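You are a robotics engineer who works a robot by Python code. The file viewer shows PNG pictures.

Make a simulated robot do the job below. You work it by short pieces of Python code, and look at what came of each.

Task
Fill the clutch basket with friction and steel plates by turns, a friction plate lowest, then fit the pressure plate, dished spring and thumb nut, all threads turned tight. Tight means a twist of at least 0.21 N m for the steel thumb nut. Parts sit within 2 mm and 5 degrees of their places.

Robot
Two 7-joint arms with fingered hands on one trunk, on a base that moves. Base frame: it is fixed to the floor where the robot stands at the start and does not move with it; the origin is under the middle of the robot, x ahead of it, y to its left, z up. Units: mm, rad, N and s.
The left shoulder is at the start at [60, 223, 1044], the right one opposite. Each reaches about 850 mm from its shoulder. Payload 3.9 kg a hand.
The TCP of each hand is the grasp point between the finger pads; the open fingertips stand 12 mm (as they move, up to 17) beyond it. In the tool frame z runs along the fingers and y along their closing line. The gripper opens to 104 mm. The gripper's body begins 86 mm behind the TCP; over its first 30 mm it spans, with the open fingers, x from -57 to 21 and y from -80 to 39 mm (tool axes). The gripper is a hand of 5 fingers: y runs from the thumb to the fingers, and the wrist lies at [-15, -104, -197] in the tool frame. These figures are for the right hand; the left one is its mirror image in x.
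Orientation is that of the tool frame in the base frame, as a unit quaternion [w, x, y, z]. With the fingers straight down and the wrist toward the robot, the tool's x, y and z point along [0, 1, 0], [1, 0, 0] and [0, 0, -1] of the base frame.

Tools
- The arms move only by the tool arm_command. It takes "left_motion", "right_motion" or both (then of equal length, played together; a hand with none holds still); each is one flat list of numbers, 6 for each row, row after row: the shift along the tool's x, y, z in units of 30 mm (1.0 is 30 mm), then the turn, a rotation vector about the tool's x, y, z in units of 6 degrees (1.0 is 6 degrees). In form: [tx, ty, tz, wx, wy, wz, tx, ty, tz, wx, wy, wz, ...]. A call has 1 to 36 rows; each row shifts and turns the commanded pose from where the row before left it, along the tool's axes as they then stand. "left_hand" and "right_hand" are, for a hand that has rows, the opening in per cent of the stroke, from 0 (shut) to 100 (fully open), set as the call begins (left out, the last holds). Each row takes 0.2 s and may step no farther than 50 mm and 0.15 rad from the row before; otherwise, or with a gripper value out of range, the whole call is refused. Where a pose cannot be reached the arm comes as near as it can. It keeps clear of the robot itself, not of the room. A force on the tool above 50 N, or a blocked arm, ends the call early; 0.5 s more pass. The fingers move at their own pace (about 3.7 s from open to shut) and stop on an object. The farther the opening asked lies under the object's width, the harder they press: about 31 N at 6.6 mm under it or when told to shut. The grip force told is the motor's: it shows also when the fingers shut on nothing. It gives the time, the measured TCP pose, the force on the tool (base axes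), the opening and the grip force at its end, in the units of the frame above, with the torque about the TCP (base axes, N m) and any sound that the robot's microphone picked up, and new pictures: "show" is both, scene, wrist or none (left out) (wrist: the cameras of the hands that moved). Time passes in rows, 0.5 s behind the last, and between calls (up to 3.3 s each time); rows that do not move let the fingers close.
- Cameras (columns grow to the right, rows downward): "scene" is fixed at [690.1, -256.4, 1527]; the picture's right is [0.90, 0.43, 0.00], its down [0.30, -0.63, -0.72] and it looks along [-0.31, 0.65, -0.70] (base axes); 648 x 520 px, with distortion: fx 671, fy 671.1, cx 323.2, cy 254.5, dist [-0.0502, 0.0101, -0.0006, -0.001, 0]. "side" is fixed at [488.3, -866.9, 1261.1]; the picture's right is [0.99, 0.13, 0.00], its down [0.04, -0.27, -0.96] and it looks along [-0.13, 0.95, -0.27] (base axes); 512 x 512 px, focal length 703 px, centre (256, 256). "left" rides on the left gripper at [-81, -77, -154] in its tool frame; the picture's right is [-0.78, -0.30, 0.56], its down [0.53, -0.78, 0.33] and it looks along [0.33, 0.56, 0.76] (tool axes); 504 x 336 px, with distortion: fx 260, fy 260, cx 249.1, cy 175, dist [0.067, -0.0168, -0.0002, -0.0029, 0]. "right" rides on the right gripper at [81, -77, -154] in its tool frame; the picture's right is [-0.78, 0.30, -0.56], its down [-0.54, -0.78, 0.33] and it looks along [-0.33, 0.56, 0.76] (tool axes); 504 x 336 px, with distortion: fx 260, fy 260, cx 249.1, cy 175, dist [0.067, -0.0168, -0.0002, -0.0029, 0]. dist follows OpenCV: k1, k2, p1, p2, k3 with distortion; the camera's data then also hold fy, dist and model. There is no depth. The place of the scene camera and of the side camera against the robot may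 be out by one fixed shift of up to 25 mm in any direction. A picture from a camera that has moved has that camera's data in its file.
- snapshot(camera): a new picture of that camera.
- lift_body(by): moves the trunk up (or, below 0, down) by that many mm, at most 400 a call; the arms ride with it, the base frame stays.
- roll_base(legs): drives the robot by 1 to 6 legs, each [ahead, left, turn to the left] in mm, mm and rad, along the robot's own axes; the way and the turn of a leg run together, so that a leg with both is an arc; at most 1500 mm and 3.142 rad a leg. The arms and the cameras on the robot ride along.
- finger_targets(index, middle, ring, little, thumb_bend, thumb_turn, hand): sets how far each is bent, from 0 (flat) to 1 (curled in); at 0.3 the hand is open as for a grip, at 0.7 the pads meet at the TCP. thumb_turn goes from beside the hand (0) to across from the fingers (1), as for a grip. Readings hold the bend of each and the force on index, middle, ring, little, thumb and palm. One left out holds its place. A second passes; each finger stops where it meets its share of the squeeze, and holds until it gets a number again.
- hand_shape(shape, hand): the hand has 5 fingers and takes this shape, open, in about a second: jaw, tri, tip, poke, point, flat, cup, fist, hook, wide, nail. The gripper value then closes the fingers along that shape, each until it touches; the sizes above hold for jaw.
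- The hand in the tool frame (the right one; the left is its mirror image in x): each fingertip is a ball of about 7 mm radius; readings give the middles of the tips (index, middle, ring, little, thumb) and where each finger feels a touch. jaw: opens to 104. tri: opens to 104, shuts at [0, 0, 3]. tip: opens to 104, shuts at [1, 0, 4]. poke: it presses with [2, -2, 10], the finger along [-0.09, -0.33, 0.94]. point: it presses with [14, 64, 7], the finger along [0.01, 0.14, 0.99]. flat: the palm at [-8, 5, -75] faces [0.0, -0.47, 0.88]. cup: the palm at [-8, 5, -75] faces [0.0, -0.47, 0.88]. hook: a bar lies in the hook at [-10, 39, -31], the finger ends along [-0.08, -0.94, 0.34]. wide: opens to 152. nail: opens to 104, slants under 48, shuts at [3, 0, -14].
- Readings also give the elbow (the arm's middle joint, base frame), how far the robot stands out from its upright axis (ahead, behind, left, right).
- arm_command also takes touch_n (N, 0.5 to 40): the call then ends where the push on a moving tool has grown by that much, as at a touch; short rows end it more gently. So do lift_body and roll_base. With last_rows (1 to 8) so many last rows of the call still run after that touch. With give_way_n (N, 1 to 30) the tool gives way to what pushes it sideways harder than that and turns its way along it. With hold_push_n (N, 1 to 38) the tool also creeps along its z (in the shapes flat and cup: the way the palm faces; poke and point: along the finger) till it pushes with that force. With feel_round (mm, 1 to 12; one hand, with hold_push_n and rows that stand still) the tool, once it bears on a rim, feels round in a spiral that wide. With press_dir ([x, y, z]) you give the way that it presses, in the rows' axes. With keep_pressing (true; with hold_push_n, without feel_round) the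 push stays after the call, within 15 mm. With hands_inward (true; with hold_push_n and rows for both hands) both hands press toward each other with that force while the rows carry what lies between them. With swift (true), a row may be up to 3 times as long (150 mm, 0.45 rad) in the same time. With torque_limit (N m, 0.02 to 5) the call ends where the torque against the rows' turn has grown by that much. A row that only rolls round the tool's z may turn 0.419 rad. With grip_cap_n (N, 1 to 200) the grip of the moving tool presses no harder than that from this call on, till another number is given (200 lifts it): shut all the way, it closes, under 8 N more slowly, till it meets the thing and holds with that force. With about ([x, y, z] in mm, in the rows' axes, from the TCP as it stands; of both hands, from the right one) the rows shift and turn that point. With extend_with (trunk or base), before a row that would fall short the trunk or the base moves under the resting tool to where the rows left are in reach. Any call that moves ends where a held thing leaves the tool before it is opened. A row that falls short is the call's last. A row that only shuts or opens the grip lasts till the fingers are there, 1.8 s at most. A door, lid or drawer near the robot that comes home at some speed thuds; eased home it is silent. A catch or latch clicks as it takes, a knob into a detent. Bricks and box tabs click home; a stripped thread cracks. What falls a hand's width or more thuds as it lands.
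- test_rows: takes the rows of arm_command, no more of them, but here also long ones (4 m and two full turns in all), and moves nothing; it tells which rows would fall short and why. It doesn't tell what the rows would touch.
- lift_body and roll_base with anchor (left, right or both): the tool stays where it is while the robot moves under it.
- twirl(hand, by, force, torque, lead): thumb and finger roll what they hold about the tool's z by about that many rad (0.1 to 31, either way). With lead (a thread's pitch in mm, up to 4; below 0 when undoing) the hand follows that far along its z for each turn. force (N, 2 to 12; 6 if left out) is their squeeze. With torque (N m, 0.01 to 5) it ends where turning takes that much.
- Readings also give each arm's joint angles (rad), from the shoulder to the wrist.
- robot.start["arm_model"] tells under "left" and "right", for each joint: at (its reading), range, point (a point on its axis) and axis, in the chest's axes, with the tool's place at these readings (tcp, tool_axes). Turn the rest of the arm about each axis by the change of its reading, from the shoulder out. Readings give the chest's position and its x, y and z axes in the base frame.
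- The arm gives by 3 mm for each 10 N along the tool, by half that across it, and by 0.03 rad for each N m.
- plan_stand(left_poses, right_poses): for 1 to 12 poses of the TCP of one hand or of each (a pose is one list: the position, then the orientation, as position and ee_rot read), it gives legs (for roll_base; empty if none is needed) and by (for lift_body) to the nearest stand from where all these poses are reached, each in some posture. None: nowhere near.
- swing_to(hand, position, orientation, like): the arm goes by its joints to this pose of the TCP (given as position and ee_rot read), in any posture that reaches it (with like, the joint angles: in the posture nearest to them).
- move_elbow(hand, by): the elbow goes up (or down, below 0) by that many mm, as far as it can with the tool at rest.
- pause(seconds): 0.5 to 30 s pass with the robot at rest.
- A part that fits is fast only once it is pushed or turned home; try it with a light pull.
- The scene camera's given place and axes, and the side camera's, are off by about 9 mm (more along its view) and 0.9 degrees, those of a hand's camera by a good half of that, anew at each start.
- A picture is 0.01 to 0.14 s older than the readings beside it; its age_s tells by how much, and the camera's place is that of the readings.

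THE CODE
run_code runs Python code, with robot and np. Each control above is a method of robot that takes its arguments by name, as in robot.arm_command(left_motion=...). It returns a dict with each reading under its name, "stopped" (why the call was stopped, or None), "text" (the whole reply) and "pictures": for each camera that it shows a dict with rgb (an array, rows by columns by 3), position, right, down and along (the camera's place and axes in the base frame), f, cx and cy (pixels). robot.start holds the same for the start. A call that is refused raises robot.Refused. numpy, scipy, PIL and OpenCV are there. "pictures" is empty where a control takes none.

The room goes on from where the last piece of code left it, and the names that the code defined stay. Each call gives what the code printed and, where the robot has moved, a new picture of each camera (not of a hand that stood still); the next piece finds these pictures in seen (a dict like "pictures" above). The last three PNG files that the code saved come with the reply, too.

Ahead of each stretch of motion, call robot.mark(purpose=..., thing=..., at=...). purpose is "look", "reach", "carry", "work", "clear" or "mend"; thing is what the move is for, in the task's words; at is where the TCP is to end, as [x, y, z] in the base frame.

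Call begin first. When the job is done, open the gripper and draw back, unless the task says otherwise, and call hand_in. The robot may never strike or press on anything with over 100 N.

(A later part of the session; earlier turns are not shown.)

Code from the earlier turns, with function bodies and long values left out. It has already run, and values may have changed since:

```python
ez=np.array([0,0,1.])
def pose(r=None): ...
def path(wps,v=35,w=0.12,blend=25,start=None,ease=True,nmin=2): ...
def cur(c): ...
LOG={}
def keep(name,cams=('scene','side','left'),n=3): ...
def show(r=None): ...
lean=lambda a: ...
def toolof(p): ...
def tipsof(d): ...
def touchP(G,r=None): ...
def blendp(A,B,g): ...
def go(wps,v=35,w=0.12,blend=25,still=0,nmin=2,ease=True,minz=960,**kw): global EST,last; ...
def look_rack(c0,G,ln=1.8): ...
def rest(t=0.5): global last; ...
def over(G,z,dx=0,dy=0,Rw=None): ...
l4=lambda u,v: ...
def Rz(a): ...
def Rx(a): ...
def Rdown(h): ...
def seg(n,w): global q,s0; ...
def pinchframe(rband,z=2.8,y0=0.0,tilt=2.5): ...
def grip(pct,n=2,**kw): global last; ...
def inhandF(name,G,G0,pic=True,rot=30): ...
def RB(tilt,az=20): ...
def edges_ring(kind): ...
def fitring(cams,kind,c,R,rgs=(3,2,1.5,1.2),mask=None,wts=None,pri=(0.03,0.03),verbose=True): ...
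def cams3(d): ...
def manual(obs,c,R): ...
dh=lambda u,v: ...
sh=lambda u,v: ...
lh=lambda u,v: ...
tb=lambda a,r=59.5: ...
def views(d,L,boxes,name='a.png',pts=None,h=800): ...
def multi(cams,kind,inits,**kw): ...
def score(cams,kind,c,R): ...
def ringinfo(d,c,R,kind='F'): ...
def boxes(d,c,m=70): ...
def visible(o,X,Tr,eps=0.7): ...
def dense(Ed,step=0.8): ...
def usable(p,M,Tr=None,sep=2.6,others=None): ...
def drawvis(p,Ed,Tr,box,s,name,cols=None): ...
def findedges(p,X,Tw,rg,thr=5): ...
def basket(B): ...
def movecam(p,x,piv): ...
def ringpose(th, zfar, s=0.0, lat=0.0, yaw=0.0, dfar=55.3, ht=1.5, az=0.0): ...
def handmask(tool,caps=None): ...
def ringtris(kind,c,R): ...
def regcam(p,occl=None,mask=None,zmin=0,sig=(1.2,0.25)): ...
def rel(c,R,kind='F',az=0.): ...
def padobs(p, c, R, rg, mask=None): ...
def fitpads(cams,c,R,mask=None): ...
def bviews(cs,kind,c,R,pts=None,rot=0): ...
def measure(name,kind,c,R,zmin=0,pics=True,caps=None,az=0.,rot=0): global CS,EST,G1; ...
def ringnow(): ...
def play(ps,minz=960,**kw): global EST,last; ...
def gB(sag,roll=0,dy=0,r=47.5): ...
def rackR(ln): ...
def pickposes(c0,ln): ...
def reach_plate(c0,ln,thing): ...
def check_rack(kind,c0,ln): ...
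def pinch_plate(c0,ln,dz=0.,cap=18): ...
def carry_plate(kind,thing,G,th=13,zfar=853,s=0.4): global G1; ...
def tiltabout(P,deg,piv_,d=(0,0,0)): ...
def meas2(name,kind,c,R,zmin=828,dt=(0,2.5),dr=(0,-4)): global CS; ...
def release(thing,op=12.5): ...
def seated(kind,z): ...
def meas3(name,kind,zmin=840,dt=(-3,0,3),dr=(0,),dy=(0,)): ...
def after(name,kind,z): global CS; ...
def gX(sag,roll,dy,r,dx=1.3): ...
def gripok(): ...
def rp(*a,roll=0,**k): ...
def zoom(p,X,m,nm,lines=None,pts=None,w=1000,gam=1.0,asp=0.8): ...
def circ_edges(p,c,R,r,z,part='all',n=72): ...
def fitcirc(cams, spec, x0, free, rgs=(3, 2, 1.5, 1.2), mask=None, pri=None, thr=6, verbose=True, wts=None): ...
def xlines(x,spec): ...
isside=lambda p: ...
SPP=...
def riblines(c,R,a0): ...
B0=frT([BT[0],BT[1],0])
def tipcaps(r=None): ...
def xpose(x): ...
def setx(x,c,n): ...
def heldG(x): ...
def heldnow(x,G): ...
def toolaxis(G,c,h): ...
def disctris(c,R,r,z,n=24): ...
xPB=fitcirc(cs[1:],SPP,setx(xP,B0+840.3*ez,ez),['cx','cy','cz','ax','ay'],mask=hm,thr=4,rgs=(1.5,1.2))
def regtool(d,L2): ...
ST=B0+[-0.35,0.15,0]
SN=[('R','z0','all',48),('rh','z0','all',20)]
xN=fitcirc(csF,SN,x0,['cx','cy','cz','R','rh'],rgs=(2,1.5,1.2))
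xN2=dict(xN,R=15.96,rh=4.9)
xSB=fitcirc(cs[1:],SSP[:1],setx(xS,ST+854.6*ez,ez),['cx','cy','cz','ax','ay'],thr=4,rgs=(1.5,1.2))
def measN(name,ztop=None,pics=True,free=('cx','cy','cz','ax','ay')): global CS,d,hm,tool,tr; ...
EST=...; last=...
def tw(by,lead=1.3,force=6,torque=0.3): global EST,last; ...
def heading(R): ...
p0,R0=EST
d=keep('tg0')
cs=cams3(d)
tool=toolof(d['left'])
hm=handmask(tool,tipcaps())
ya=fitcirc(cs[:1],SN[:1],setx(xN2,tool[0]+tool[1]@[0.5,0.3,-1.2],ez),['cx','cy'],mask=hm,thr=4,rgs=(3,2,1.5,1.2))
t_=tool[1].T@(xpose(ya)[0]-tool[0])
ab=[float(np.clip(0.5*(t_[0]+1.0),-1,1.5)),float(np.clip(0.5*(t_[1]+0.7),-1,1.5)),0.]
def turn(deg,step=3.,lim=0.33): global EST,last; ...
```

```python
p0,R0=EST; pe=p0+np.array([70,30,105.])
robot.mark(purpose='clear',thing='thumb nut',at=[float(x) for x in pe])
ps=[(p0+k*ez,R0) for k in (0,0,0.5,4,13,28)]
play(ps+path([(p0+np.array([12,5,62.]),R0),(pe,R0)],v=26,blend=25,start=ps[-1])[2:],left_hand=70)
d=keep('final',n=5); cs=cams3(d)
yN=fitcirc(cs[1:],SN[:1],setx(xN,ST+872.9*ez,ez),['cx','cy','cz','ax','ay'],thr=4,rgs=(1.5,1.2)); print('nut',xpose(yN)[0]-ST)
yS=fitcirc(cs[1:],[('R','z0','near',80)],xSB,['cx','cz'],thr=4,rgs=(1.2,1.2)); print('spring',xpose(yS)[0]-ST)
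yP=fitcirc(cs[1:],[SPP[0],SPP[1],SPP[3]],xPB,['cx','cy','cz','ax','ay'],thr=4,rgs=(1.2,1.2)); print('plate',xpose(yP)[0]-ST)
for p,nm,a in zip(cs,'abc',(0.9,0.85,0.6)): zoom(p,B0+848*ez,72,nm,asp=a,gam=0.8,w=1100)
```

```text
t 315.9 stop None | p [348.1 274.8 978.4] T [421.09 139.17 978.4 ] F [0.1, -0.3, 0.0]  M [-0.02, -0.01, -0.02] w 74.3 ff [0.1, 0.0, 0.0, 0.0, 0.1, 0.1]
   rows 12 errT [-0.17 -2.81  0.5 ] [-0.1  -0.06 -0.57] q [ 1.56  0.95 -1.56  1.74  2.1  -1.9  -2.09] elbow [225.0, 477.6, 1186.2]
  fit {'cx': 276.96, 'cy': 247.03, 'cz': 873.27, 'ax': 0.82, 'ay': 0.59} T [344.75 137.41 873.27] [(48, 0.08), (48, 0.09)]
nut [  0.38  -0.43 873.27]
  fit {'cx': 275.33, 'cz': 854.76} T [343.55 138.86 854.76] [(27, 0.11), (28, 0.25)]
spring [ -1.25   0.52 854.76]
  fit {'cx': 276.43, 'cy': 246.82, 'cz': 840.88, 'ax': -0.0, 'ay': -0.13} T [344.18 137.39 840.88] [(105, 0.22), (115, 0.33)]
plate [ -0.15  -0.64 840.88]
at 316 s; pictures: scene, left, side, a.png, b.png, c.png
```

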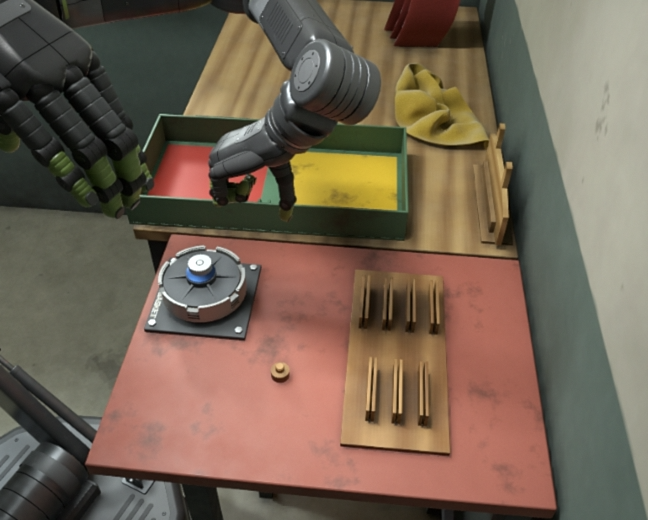

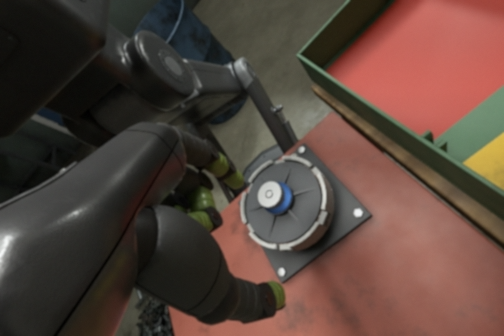

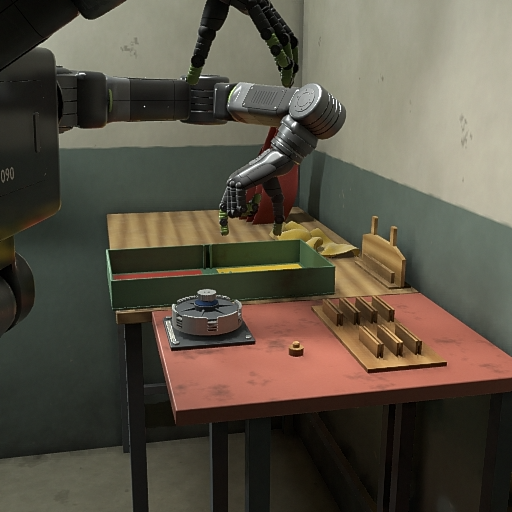

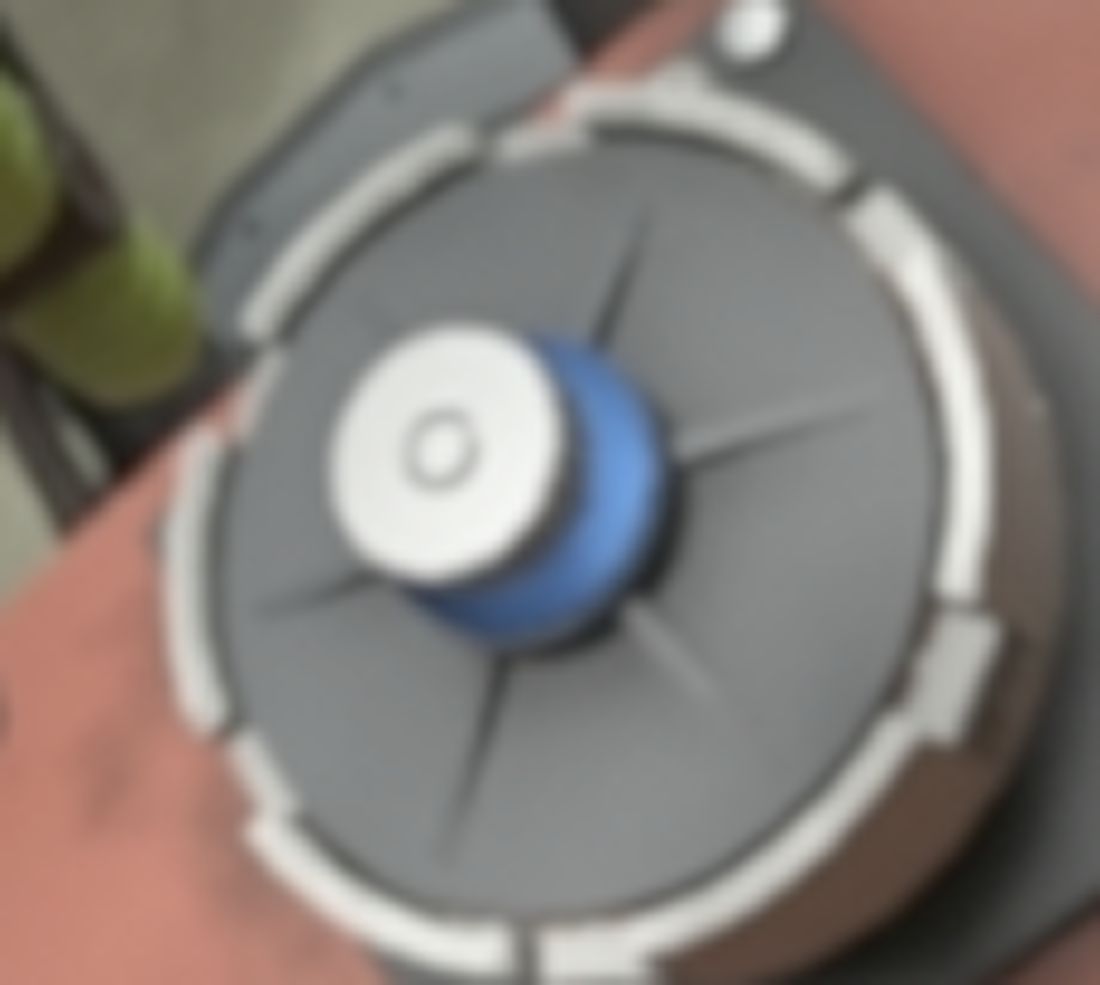

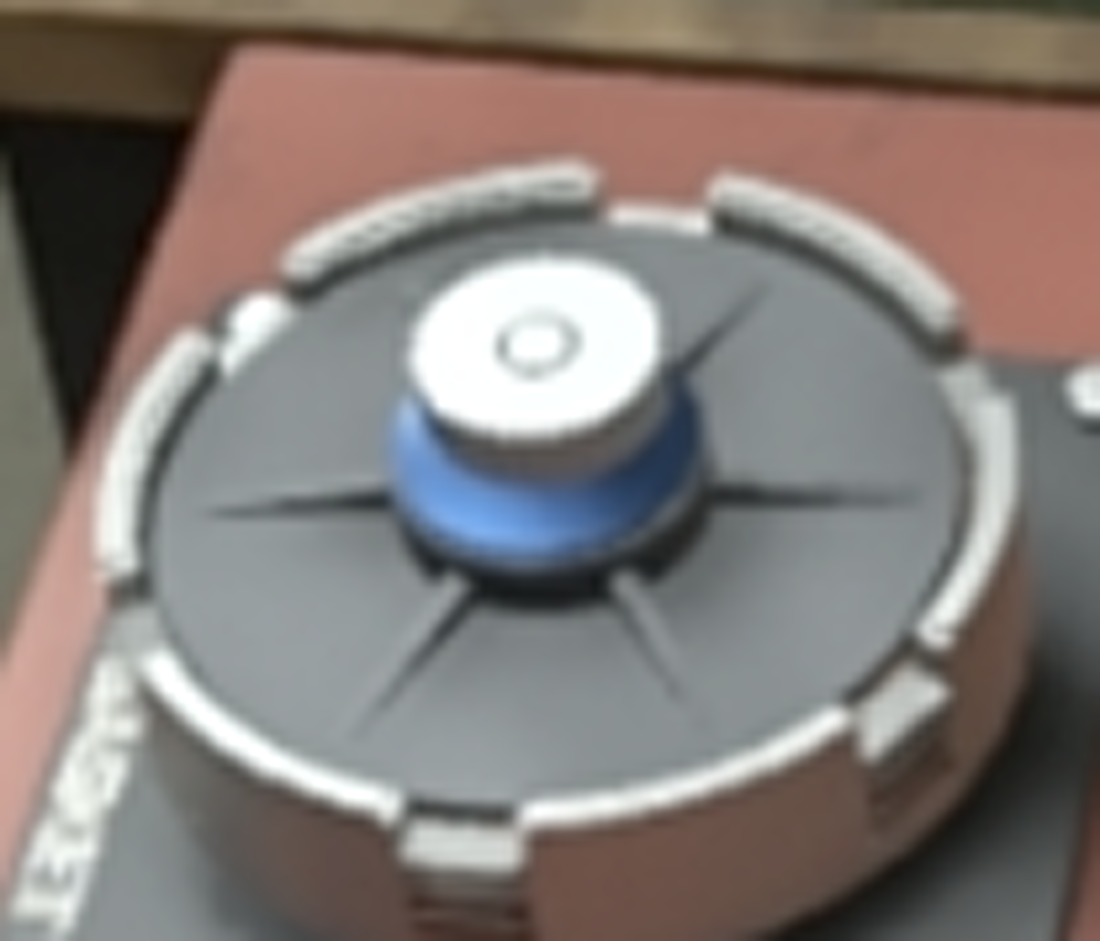

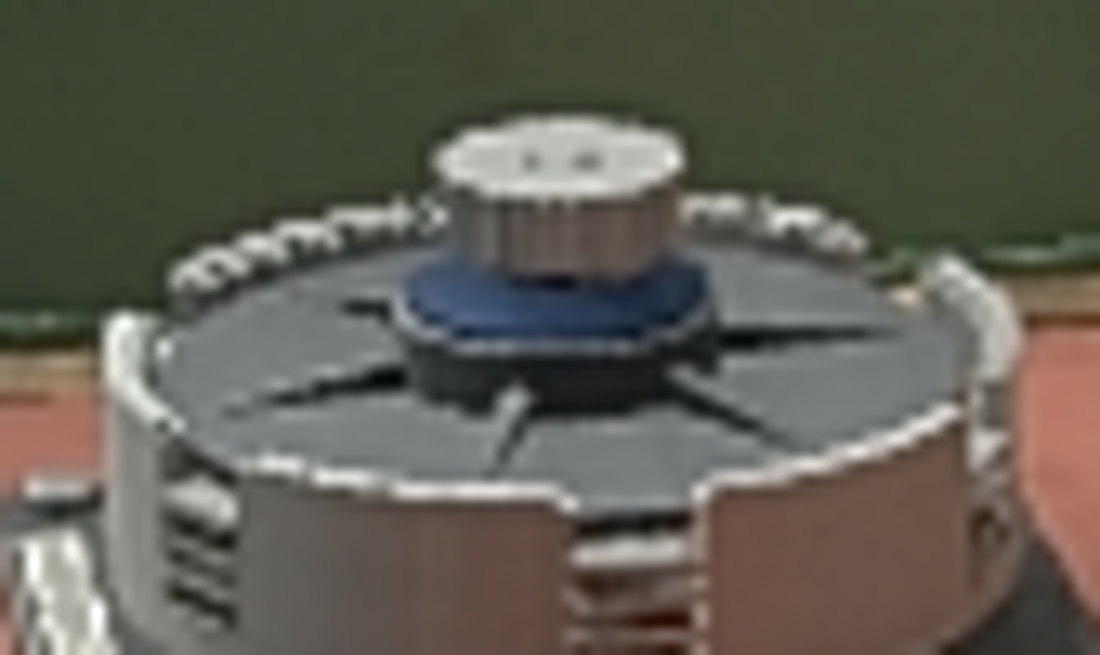

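```python
from PIL import Image
for cam in ["scene","side","left"]:
    r = robot.snapshot(camera=cam)
    p = r["pictures"][cam]
    im = Image.fromarray(np.asarray(p["rgb"]).astype(np.uint8))
    im = im.resize((im.width*2, im.height*2), Image.LANCZOS)
    im.save(f"final_{cam}.png")
print(r["text"][:1500])
```

```text
taken
at 316 s; pictures: final_scene.png, final_side.png, final_left.png
```

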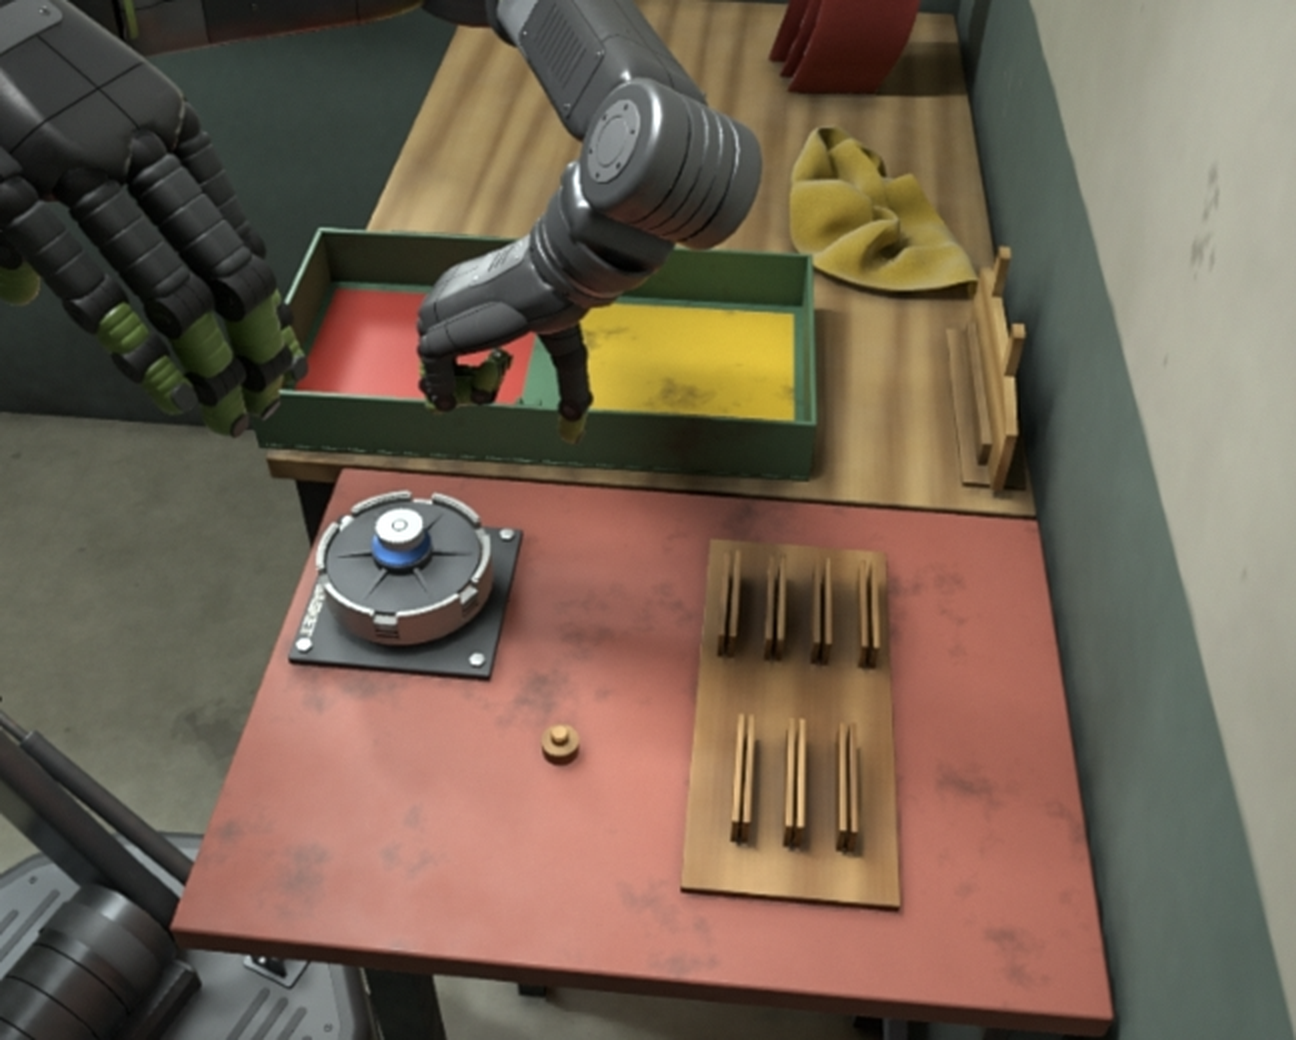

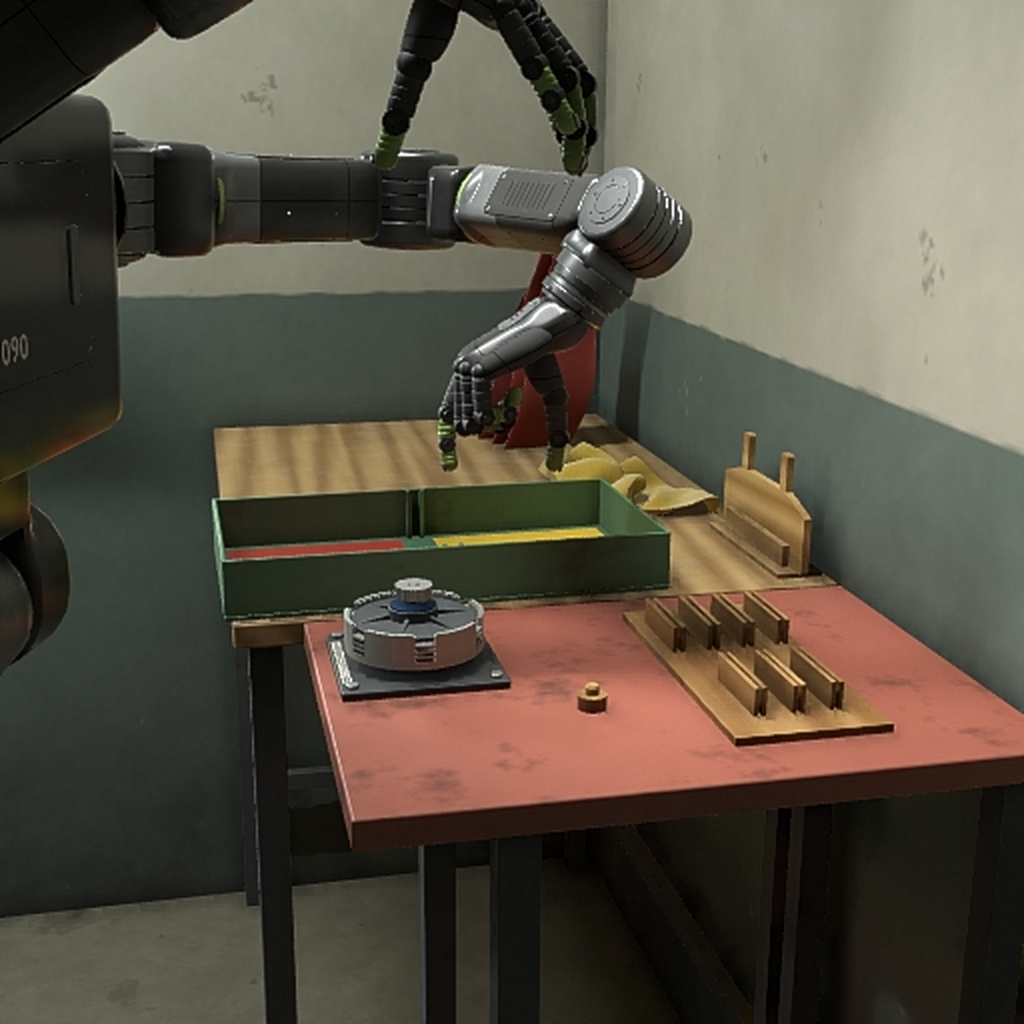

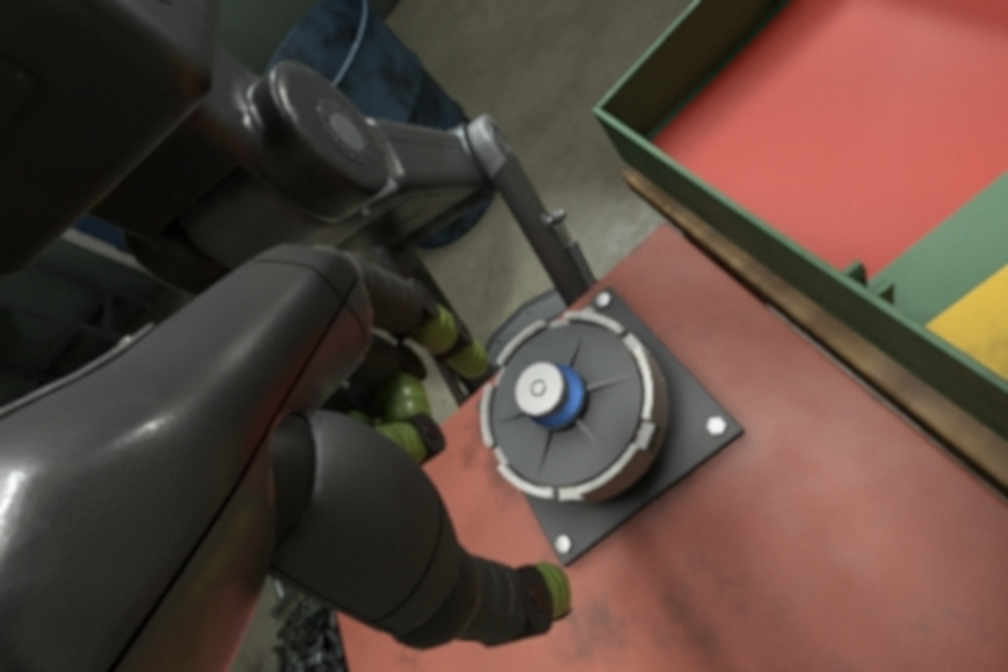

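Request:
hand_in()

```text
Handed in.
```

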